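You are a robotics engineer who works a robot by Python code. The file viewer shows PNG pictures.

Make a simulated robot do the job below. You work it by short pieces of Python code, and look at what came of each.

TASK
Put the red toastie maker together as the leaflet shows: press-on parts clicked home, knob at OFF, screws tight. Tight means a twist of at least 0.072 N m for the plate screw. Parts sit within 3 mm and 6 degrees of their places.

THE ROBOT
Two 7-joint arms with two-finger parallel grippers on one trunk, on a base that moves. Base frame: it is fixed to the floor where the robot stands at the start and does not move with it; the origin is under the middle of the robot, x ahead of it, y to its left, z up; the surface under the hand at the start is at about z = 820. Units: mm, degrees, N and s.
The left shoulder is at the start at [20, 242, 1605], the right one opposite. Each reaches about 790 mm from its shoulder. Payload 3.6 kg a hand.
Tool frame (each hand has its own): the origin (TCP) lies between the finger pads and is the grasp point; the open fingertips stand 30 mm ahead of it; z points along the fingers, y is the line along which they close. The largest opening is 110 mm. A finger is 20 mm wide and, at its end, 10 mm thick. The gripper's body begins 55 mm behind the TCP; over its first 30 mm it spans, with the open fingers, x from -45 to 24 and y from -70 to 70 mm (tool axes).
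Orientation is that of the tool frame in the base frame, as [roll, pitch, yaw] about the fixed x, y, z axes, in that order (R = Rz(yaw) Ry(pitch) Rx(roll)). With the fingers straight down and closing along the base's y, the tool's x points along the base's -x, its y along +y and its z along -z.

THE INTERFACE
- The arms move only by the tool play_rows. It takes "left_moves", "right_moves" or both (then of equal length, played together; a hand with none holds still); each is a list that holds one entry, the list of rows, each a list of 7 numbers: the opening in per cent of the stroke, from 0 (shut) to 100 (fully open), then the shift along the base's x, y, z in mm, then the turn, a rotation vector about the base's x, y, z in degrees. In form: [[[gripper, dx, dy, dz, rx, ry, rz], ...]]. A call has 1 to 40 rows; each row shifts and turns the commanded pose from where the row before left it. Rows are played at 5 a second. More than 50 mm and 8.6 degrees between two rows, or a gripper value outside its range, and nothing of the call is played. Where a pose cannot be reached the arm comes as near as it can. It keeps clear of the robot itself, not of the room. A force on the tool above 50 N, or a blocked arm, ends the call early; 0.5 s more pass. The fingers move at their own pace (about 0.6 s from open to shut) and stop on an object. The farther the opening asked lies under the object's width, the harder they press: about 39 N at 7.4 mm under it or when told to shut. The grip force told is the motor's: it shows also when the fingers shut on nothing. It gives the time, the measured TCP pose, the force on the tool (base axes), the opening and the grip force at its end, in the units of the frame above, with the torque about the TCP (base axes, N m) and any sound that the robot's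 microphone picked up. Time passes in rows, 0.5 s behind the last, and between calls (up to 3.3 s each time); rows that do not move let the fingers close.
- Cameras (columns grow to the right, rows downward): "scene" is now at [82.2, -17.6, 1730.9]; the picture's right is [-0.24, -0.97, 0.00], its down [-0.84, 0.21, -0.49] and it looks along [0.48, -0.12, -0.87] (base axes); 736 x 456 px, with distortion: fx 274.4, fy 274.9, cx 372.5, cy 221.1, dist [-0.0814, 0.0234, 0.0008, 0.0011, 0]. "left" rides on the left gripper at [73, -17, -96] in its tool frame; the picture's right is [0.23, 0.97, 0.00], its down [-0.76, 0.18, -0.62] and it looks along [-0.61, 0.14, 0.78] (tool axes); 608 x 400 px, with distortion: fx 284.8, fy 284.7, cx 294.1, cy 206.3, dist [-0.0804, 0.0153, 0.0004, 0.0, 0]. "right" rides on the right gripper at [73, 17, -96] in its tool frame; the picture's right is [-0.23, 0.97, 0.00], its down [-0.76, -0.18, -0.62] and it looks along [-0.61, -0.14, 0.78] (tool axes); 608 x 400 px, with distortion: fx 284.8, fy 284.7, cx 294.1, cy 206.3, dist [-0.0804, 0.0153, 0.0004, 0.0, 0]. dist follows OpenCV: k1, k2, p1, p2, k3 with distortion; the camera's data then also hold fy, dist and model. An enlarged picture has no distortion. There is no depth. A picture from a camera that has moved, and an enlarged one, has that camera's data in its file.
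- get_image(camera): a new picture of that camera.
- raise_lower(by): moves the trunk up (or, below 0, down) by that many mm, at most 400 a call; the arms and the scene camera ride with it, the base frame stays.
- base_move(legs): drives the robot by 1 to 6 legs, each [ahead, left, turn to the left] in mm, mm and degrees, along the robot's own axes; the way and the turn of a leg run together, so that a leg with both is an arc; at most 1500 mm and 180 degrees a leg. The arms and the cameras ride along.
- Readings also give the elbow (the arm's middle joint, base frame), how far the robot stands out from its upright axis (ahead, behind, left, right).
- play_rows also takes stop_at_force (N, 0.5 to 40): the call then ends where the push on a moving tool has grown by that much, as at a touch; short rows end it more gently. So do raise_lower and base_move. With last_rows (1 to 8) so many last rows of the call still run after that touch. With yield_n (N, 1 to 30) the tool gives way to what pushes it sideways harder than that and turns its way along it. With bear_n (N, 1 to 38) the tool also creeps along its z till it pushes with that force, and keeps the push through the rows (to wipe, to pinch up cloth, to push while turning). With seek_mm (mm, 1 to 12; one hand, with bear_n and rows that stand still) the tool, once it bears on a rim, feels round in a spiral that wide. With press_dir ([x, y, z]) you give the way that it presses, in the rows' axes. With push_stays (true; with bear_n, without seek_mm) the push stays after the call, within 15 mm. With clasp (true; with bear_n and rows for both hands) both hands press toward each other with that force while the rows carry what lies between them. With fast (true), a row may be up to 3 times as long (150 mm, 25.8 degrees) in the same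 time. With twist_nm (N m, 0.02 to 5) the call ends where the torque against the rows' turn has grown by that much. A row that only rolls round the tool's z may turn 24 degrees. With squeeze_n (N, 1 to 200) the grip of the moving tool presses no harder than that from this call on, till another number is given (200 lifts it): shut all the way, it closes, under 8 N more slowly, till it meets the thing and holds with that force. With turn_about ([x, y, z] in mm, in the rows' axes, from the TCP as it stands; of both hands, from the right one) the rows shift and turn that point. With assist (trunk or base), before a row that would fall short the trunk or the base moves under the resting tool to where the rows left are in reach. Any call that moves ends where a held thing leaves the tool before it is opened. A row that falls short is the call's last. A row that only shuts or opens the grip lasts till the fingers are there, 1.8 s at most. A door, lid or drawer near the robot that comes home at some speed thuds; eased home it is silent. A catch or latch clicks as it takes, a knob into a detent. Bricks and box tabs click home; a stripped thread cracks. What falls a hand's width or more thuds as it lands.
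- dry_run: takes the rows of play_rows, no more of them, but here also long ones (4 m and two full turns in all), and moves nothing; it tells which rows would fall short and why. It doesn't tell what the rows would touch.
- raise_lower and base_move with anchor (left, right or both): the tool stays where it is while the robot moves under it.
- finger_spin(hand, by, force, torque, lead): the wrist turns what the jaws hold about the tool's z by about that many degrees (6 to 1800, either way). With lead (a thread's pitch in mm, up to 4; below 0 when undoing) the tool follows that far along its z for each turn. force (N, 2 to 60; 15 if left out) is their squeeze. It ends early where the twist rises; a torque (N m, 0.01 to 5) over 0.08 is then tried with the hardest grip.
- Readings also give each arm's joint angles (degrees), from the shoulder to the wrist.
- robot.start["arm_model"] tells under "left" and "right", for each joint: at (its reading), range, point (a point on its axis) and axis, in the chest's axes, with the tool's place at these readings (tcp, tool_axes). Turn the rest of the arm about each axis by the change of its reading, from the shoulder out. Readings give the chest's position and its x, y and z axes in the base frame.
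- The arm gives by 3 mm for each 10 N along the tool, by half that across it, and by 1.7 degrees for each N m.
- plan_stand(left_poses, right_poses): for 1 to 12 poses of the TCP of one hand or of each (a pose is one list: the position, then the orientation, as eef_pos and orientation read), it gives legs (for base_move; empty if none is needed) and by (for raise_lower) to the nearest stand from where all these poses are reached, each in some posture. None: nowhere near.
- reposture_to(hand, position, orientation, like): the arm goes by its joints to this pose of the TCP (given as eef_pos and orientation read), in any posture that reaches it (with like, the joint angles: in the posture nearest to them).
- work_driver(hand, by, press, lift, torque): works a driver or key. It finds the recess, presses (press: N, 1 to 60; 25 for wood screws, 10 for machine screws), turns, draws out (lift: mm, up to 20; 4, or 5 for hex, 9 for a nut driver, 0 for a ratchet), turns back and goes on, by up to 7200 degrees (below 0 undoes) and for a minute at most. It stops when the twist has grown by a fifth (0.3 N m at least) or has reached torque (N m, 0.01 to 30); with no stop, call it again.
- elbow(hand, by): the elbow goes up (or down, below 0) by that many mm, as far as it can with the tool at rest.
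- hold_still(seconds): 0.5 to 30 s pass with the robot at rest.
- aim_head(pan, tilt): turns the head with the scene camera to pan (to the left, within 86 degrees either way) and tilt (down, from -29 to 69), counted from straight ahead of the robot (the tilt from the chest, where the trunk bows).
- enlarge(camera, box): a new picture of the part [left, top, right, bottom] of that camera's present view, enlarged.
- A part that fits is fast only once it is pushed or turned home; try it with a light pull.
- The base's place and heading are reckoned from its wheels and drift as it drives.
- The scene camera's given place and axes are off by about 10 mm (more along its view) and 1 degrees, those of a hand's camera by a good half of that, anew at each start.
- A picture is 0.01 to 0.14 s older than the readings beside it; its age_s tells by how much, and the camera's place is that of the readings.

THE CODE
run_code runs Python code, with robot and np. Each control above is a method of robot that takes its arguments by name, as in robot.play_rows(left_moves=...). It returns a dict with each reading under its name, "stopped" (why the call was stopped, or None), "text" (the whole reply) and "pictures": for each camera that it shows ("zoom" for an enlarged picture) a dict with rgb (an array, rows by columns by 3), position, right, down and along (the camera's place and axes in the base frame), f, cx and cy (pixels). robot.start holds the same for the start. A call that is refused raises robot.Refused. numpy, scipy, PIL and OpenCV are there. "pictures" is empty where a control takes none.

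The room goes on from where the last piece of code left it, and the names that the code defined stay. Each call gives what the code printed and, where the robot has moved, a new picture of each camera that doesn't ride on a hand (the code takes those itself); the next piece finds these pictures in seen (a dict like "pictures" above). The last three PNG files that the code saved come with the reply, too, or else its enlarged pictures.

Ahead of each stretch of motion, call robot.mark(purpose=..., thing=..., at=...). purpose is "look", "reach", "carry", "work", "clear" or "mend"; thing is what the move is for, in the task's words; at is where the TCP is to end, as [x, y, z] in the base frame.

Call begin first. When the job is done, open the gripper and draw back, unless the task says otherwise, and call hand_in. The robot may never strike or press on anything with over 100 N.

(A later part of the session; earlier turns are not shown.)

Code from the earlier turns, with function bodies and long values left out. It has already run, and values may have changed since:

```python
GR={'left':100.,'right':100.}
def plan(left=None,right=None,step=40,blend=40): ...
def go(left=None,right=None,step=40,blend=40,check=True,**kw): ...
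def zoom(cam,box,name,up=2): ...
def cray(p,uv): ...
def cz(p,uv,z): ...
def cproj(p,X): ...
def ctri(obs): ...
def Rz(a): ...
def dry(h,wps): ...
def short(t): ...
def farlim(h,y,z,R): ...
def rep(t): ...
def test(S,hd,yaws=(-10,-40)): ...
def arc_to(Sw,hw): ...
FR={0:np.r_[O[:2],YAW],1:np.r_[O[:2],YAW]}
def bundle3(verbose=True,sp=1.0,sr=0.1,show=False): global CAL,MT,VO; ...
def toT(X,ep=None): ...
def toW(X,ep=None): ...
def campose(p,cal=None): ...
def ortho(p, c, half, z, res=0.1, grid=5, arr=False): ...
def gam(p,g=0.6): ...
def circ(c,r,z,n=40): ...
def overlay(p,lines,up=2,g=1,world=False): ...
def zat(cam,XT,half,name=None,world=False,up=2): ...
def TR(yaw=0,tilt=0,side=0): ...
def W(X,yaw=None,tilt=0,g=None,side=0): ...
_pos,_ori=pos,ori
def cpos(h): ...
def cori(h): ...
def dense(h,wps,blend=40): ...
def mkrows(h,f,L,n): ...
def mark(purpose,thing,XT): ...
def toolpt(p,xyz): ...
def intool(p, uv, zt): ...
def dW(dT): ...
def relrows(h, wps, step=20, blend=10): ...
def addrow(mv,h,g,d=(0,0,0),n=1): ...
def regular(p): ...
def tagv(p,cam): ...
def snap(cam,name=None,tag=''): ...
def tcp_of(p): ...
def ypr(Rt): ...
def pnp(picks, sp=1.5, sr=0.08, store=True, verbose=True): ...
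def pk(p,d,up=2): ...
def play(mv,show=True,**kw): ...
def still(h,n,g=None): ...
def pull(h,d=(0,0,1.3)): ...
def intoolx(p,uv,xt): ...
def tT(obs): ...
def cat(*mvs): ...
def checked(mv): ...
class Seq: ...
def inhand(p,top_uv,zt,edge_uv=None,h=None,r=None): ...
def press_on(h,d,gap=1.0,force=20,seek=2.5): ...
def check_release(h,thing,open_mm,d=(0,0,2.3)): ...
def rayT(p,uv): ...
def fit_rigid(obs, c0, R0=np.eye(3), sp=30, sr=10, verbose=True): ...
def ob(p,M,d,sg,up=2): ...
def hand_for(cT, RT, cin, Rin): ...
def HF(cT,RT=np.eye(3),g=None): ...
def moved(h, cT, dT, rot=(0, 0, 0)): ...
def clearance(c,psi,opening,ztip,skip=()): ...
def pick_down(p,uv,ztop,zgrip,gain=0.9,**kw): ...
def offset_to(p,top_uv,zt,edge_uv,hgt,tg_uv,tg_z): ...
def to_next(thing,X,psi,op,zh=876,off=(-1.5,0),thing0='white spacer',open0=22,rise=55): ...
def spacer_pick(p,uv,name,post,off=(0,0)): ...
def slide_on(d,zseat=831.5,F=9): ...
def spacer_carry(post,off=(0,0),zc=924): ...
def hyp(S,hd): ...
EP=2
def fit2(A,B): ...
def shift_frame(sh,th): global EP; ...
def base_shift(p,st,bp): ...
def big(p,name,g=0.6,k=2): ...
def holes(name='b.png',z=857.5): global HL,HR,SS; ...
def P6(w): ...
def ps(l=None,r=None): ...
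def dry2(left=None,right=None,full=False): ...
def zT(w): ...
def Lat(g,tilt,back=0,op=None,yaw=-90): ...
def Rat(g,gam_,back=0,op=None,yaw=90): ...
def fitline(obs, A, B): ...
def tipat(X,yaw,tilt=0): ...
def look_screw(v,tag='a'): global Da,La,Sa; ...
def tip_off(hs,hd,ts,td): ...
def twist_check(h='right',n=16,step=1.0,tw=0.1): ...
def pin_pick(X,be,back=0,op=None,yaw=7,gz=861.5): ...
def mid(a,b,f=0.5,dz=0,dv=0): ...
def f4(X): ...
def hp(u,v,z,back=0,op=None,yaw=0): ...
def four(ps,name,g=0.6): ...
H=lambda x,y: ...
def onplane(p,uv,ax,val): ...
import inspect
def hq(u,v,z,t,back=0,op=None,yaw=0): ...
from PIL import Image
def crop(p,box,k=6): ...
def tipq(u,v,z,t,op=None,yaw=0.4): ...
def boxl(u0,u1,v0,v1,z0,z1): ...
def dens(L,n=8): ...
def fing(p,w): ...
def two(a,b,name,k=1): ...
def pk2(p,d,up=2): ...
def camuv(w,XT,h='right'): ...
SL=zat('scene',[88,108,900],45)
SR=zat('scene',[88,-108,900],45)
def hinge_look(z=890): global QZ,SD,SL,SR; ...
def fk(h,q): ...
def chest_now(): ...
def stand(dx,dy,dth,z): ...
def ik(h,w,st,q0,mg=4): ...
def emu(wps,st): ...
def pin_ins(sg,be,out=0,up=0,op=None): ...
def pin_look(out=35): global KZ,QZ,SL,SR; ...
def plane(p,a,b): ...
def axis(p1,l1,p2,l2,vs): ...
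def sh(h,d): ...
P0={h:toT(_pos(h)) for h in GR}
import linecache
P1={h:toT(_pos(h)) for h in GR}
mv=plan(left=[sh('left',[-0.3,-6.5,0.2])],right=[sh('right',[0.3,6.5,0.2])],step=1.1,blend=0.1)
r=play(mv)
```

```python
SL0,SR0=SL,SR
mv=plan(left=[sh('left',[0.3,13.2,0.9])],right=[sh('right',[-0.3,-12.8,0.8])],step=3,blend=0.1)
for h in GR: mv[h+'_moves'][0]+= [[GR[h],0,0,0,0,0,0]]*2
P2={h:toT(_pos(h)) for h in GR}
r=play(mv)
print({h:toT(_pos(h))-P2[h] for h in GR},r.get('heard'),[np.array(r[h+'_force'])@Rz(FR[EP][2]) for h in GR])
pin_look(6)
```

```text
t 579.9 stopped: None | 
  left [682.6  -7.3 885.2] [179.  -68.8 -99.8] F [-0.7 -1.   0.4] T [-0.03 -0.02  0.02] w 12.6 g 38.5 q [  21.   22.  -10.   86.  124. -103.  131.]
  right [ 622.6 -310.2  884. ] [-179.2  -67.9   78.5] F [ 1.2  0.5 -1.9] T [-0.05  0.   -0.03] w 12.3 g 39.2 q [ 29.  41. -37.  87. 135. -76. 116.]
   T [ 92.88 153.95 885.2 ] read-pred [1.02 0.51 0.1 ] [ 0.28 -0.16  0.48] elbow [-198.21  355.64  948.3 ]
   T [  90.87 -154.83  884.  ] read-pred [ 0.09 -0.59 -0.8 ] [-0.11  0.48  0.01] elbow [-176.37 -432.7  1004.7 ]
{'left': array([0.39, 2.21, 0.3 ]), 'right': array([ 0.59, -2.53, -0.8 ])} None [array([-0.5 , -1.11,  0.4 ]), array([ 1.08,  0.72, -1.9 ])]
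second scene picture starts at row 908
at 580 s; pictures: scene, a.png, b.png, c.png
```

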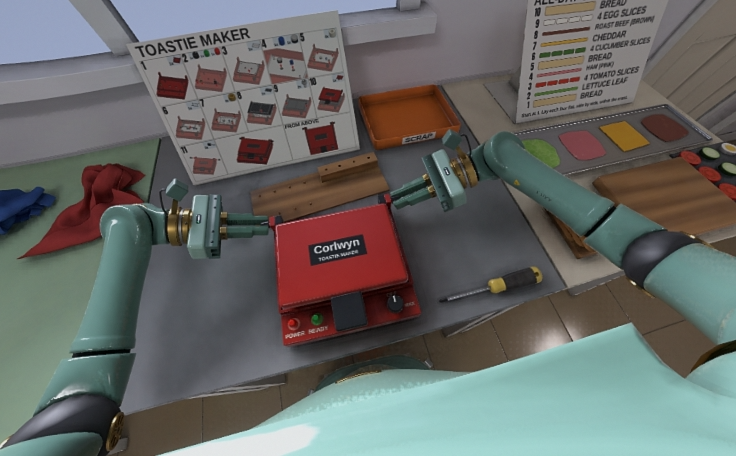

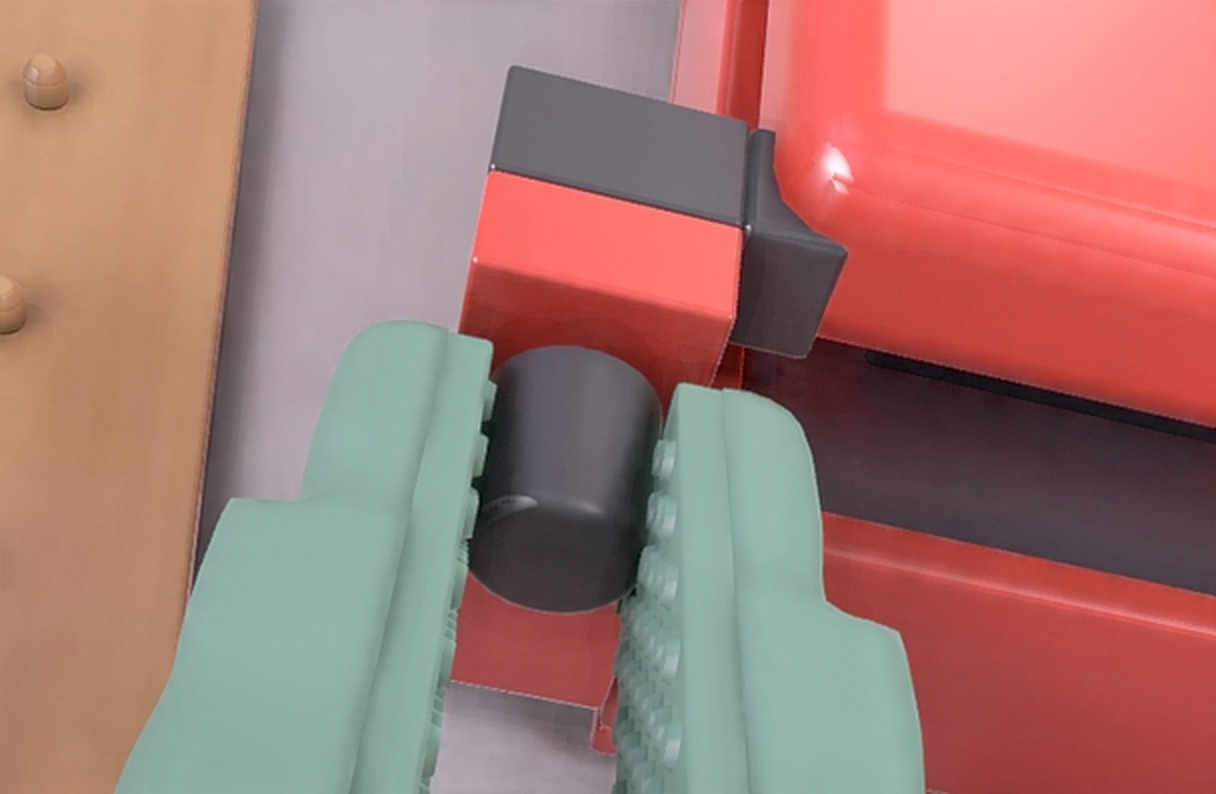

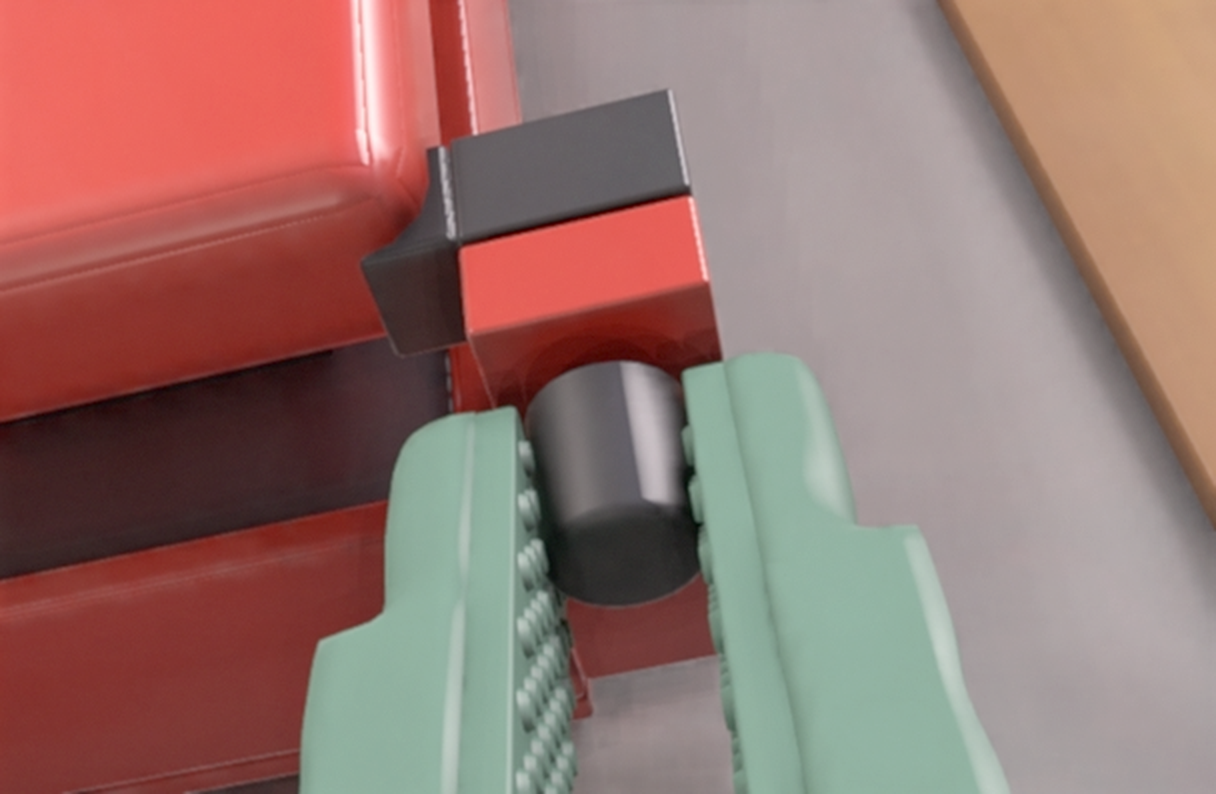

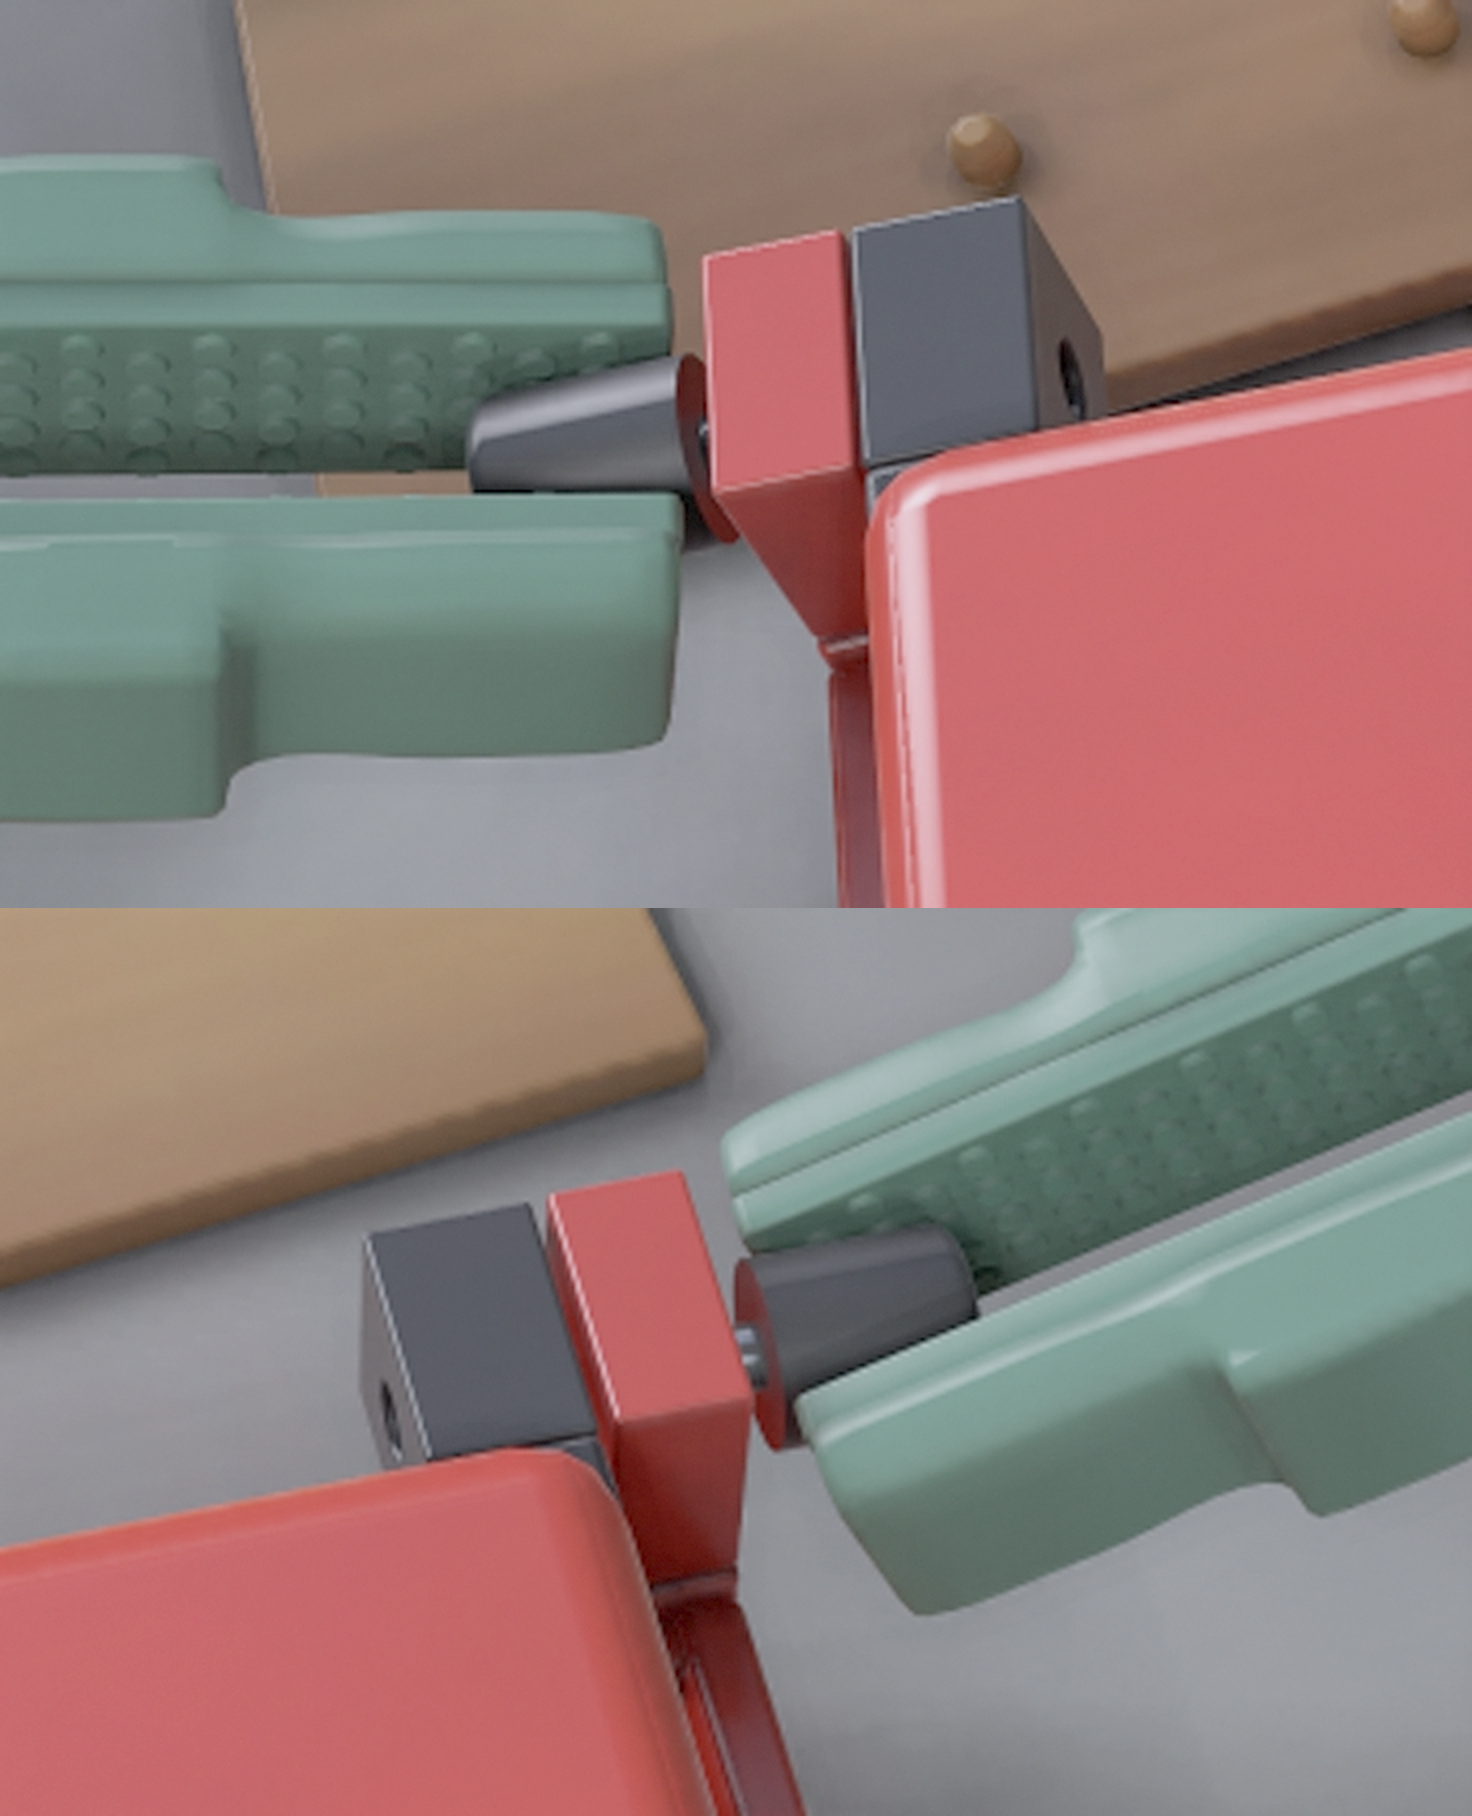

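```python
mark('work','hinge pins',toT(cpos('left'))+[0,11,-3])
def rows2(L):
    # L: list of (opening mm, outward mm, du, dz) for both hands, mirrored
    mv={}
    for h,sg in(('left',1),('right',-1)):
        mv[h+'_moves']=[[[op/1.1]+[float(x) for x in dW([du,sg*o,dz])]+[0,0,0] for op,o,du,dz in L]]
    return mv
r=play(rows2([(20,0,0,0),(20,4,0,0),(20,8,0,-1),(20,6,0,-2.2),(20,0,0,0),(0,0,0,0)]))
pin_look(20)
```

```text
t 582.2 stopped: None | 
  left [685.3  12.3 881.3] [178.9 -68.8 -99.7] F [-0.5 -0.3  0.3] T [ 0.01 -0.03  0.02] w 0.1 g 26.3 q [  20.   23.   -8.   84.  127. -106.  131.]
  right [ 620.1 -326.4  881.7] [-179.2  -67.8   78.5] F [-0.1  0.3 -0.8] T [ 0.04 -0.01 -0.02] w 0.0 g 27.6 q [ 28.  43. -36.  86. 138. -78. 115.]
   T [ 91.84 173.71 881.3 ] read-pred [-0.01  2.27 -0.6 ] [ 0.28 -0.12  0.49] elbow [-199.63  360.36  951.8 ]
   T [  91.46 -171.21  881.7 ] read-pred [0.68 1.03 0.1 ] [-0.21  0.5   0.01] elbow [-176.77 -440.21 1010.4 ]
second scene picture starts at row 908
at 582 s; pictures: scene, a.png, b.png, c.png
```

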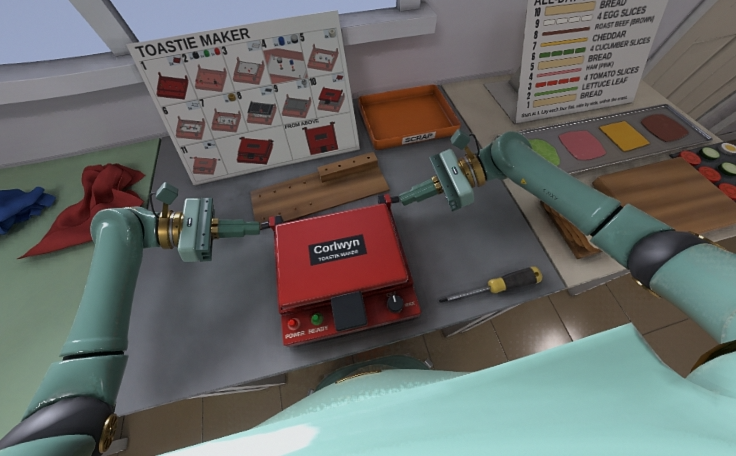

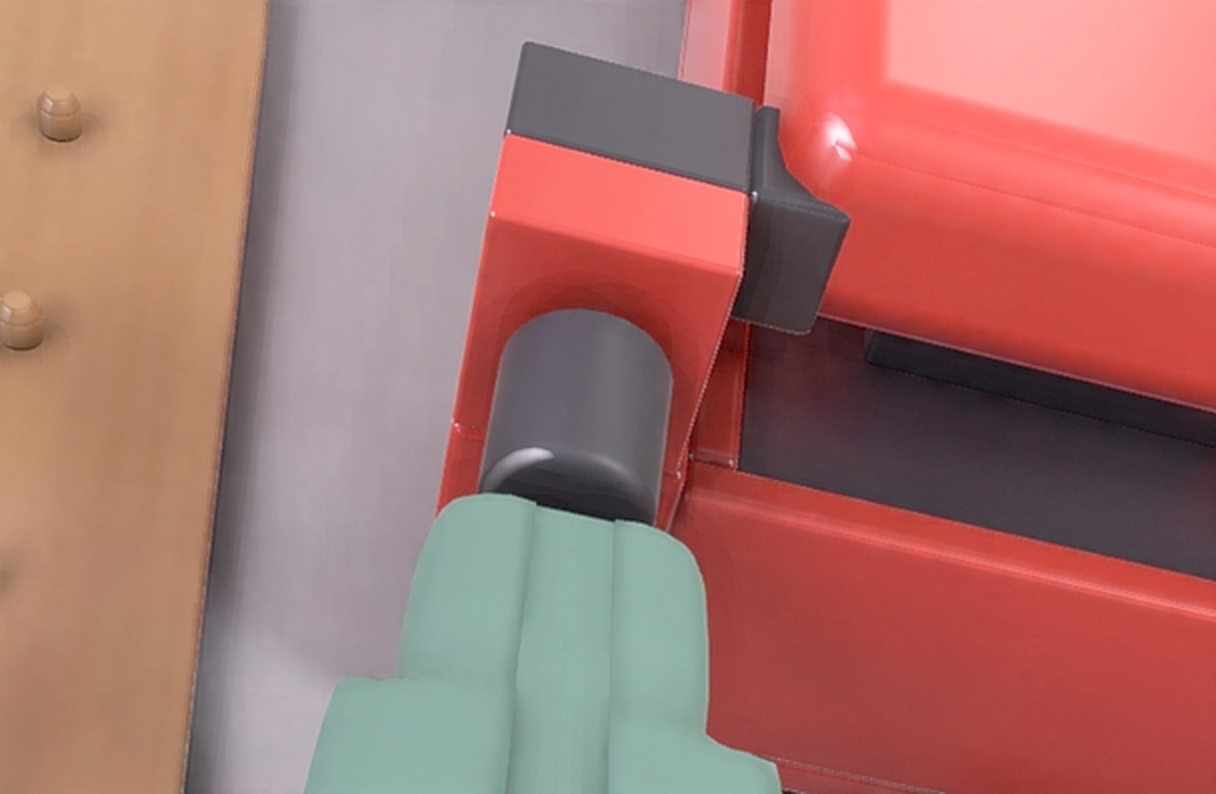

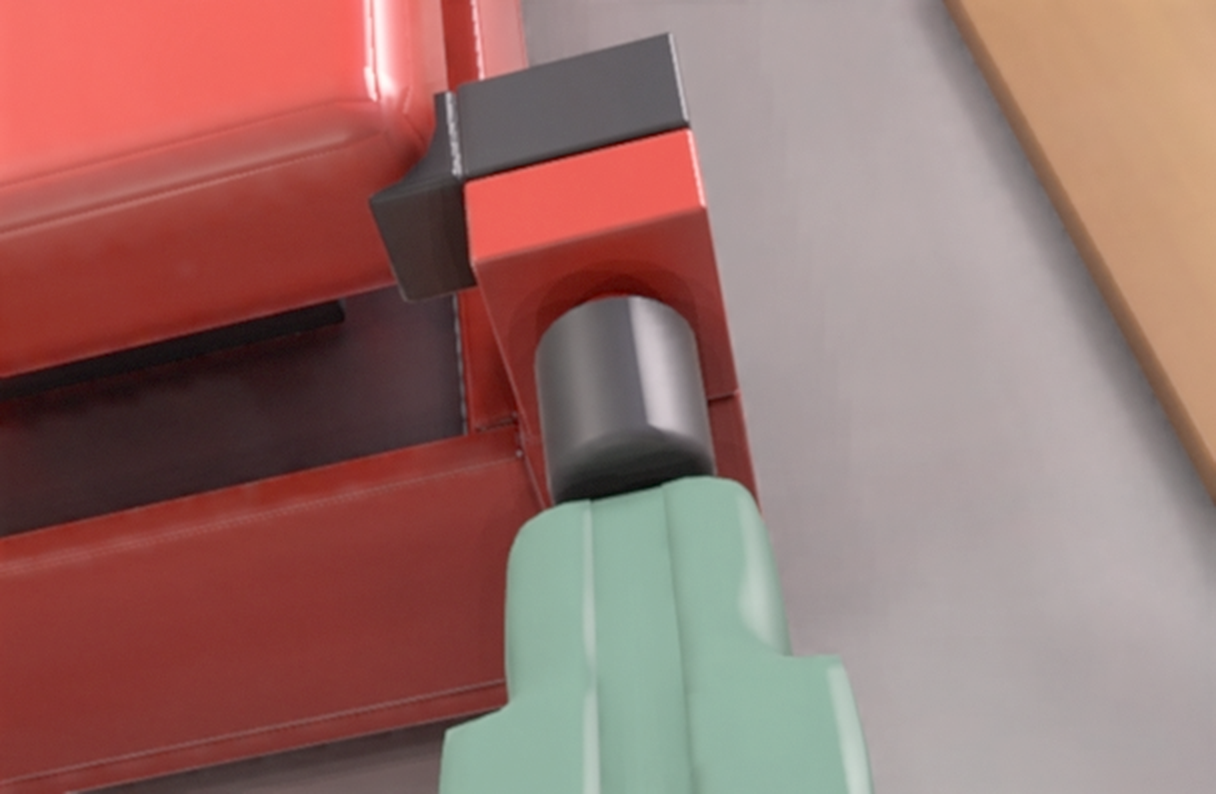

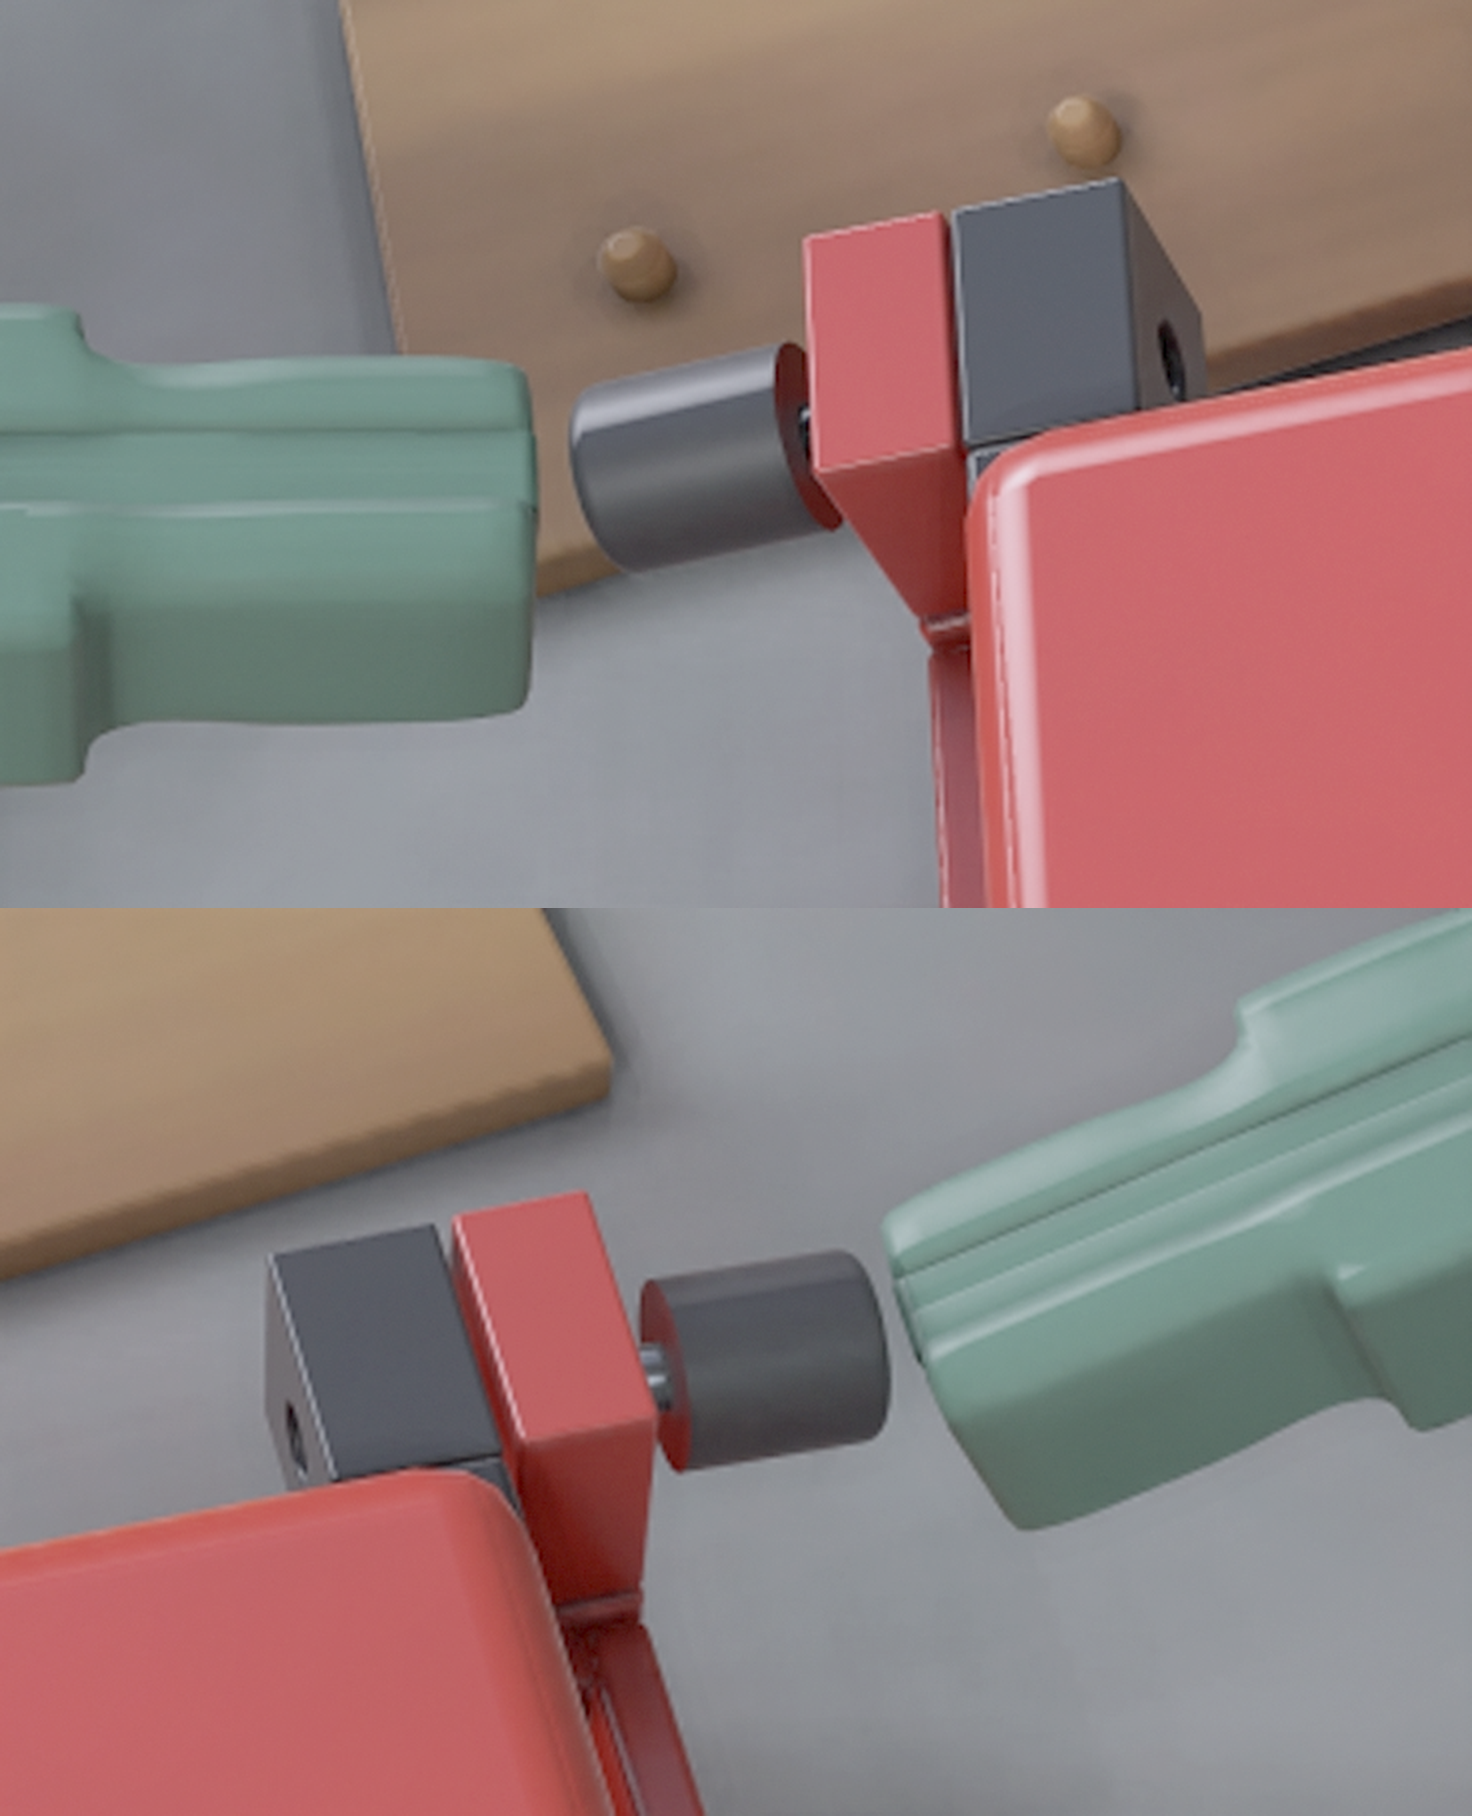

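```python
mv=plan(left=[sh('left',[0,-7.3,0]),sh('left',[0,-23.5,-1.4])],right=[sh('right',[0,5.8,0]),sh('right',[0,22,-1.4])],step=2,blend=0.3)
for h in GR: mv[h+'_moves'][0]+= [[GR[h],0,0,0,0,0,0]]*2
P3={h:toT(_pos(h)) for h in GR}
r=play(mv,stop_at_force=40)
print({h:toT(_pos(h))-P3[h] for h in GR},r.get('heard'),[np.array(r[h+'_force'])@Rz(FR[EP][2]) for h in GR])
pin_look(6)
```

```text
t 586.0 stopped: None | 
  left [684.9   4.5 882.9] [179.2 -68.3 -99.7] F [ 5.3 37.2  2.8] T [ 0.   -0.03 -0.07] w 0.1 g 26.8 q [  21.   23.   -9.   85.  125. -104.  131.]
  right [ 620.1 -321.8  881.6] [-179.8  -67.2   79. ] F [ -9.1 -34.1   1. ] T [-0.08  0.03  0.13] w 0.0 g 28.3 q [ 29.  42. -37.  86. 136. -77. 115.]
   T [ 92.92 165.97 882.9 ] read-pred [ 1.06 18.03  2.4 ] [ 0.76 -0.32  0.77] elbow [-197.17  360.83  949.7 ]
   T [  90.59 -166.69  881.6 ] read-pred [ -0.19 -16.46   1.4 ] [-0.84  0.39 -0.05] elbow [-176.49 -436.9  1006.4 ]
{'left': array([ 1.07, -7.74,  1.6 ]), 'right': array([-0.86,  4.52, -0.1 ])} None [array([-1.79, 37.53,  2.8 ]), array([ -2.53, -35.2 ,   1.  ])]
second scene picture starts at row 908
at 586 s; pictures: scene, a.png, b.png, c.png
```

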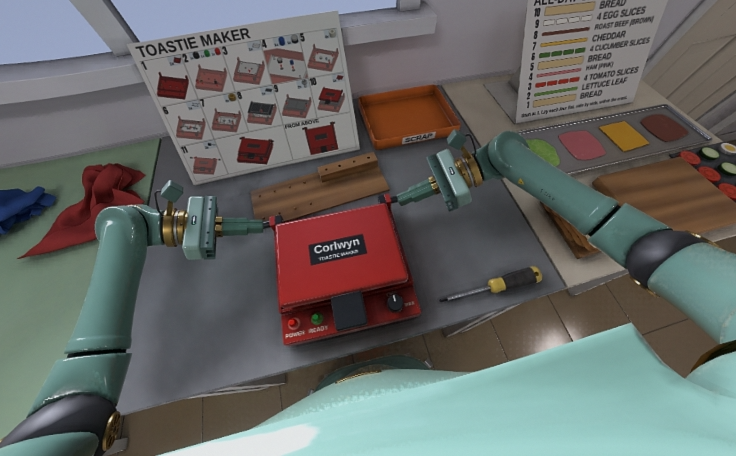

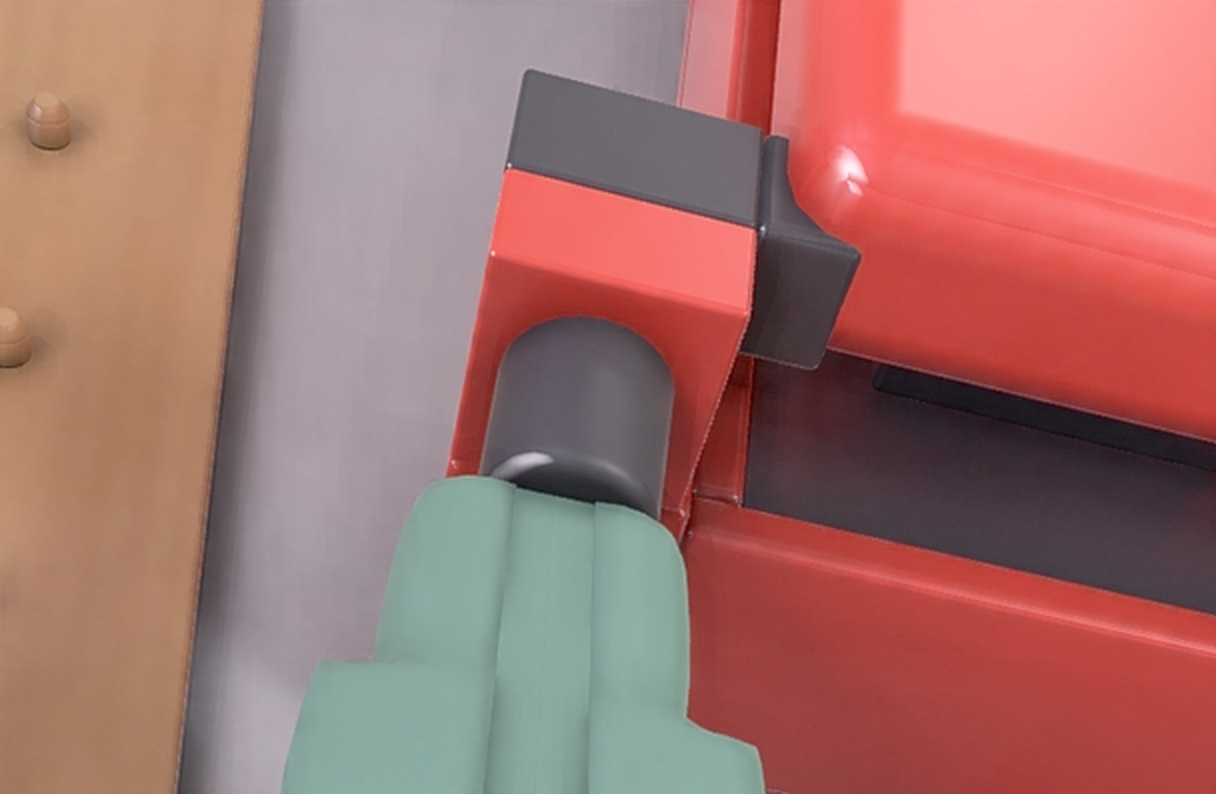

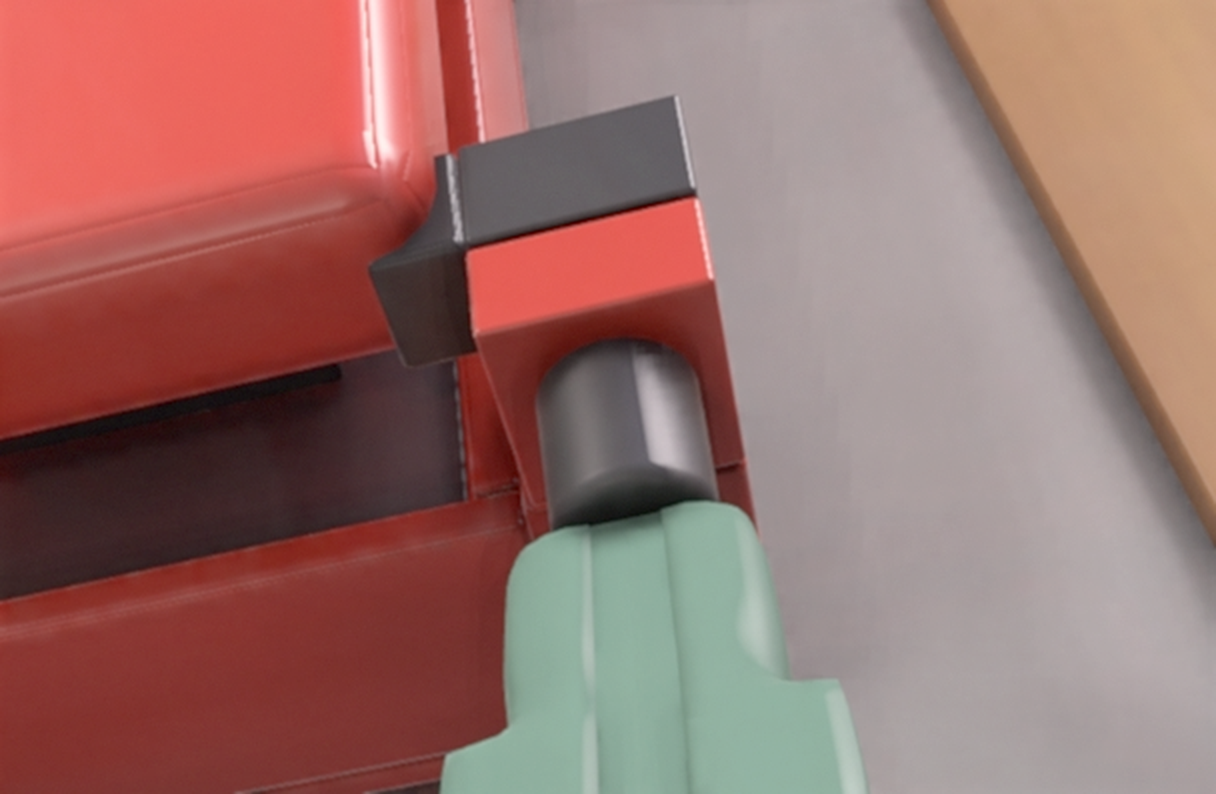

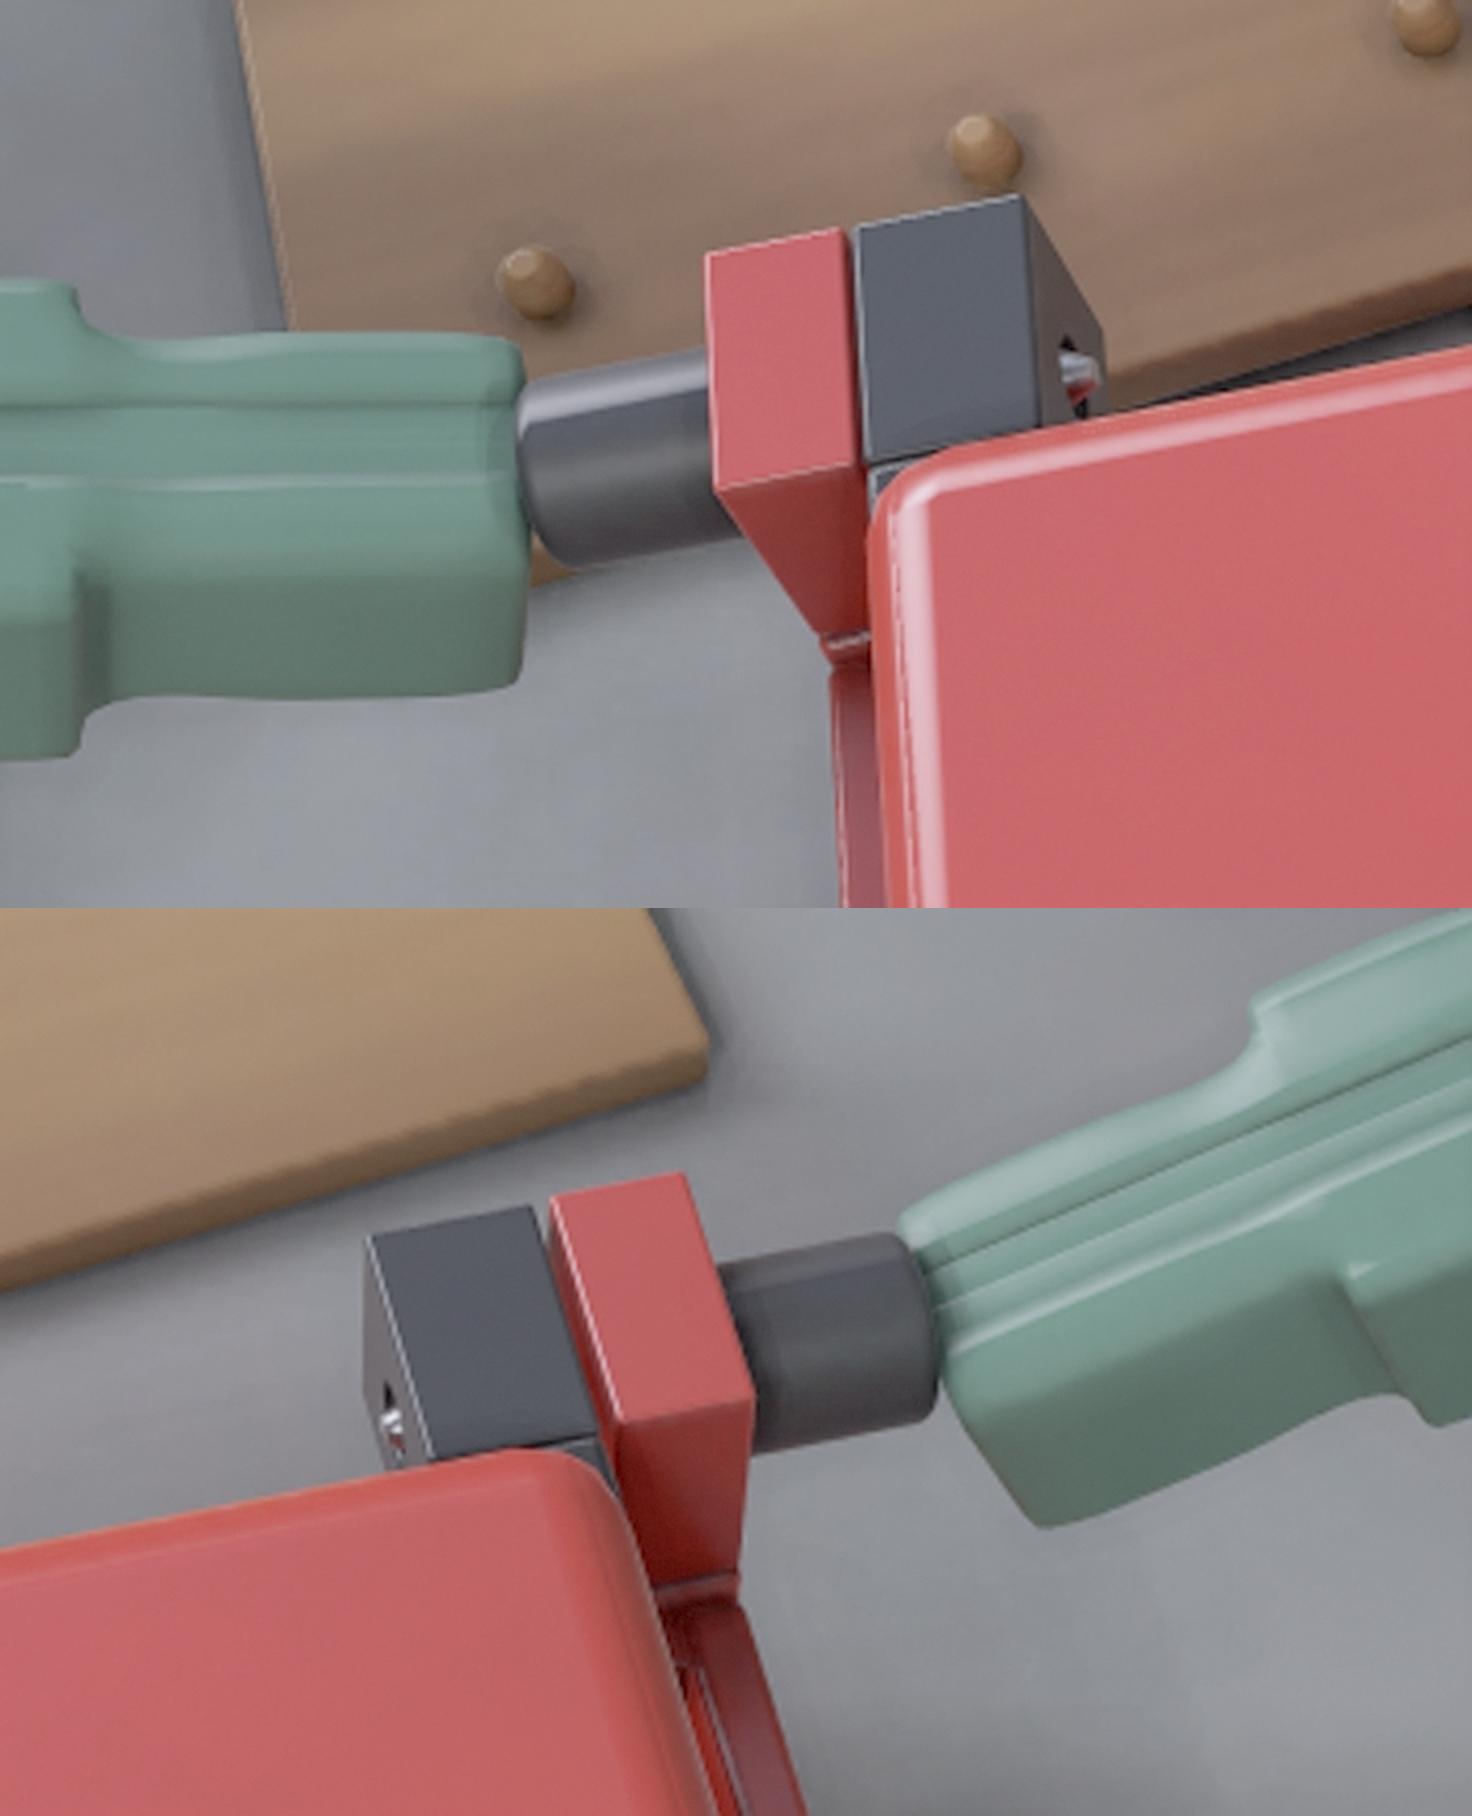

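```python
def shg(h,d,op): return (cpos(h)+dW(d),cori(h),op/1.1)
mark('clear','toastie maker',toT(cpos('left'))+[-25,85,110])
r=go(left=[sh('left',[0,22,1.4]),sh('left',[0,30,1.4])],right=[sh('right',[0,-22,1.4]),sh('right',[0,-30,1.4])],step=6,blend=2)
r=go(left=[shg('left',[-5,25,25],30),shg('left',[-25,55,110],110)],right=[shg('right',[-5,-25,25],30),shg('right',[-25,-55,110],110)],step=30,blend=15)
SD=zat('scene',[-10,0,875],135);big(SD,'a.png',0.7)
SL=zat('scene',[90,118,878],32);SR=zat('scene',[90,-118,878],32)
A=Image.fromarray(gam(SL,0.6)['rgb']);B=Image.fromarray(gam(SR,0.6)['rgb']);im=Image.new('RGB',(A.width*2,A.height*4));im.paste(A.resize((A.width*2,A.height*2),Image.LANCZOS),(0,0));im.paste(B.resize((A.width*2,A.height*2),Image.LANCZOS),(0,A.height*2));im.save('c.png')
KZ=zat('left',[40,110,870],110);QZ=zat('right',[40,-110,870],110);two(gam(KZ,0.7),gam(QZ,0.7),'b.png',1.6)
```

```text
t 587.9 stopped: None | 
  left [686.7  18.5 882.6] [178.8 -68.9 -99.7] F [-0.5  0.3 -0.5] T [ 0.03 -0.05 -0.01] w 0.1 g 26.9 q [  21.   24.   -8.   84.  128. -106.  130.]
  right [ 616.3 -335.6  881.6] [-179.6  -67.8   78.8] F [-0.3 -0.4 -0.7] T [ 0.   -0.02  0.  ] w 0.0 g 27.6 q [ 28.  44. -36.  85. 139. -79. 114.]
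   T [ 92.05 180.06 882.6 ] read-pred [ -0.86 -15.91  -1.7 ] [-0.57  0.24 -0.37] elbow [-196.59  366.84  954.2 ]
   T [  89.45 -180.96  881.6 ] read-pred [-1.14 15.73 -1.4 ] [ 0.6  -0.04 -0.02] elbow [-181.79 -444.33 1010.9 ]
t 589.8 stopped: None | 
  left [673.3  76.4 992.2] [178.3 -69.1 -99.1] F [-0.7 -0.4 -0.8] T [ 0.01  0.01 -0.04] w 110.1 g 0.0 q [  19.   39.   -4.  100.  142. -107.  145.]
  right [ 581.9 -384.7  990.7] [179.9 -68.   79.1] F [-0.2  0.2  0.2] T [-0.03  0.    0.02] w 110.2 g 0.0 q [ 27.  61. -29. 101. 151. -80. 122.]
   T [ 68.01 234.41 992.2 ] read-pred [ 0.96 -0.65 -0.4 ] [-0.17  0.21  0.13] elbow [-208.81  437.61  994.6 ]
   T [  64.89 -235.65  990.7 ] read-pred [ 0.44  0.31 -0.9 ] [ 0.16 -0.22 -0.16] elbow [-210.28 -502.42 1077.6 ]
at 590 s; pictures: scene, a.png, c.png, b.png
```

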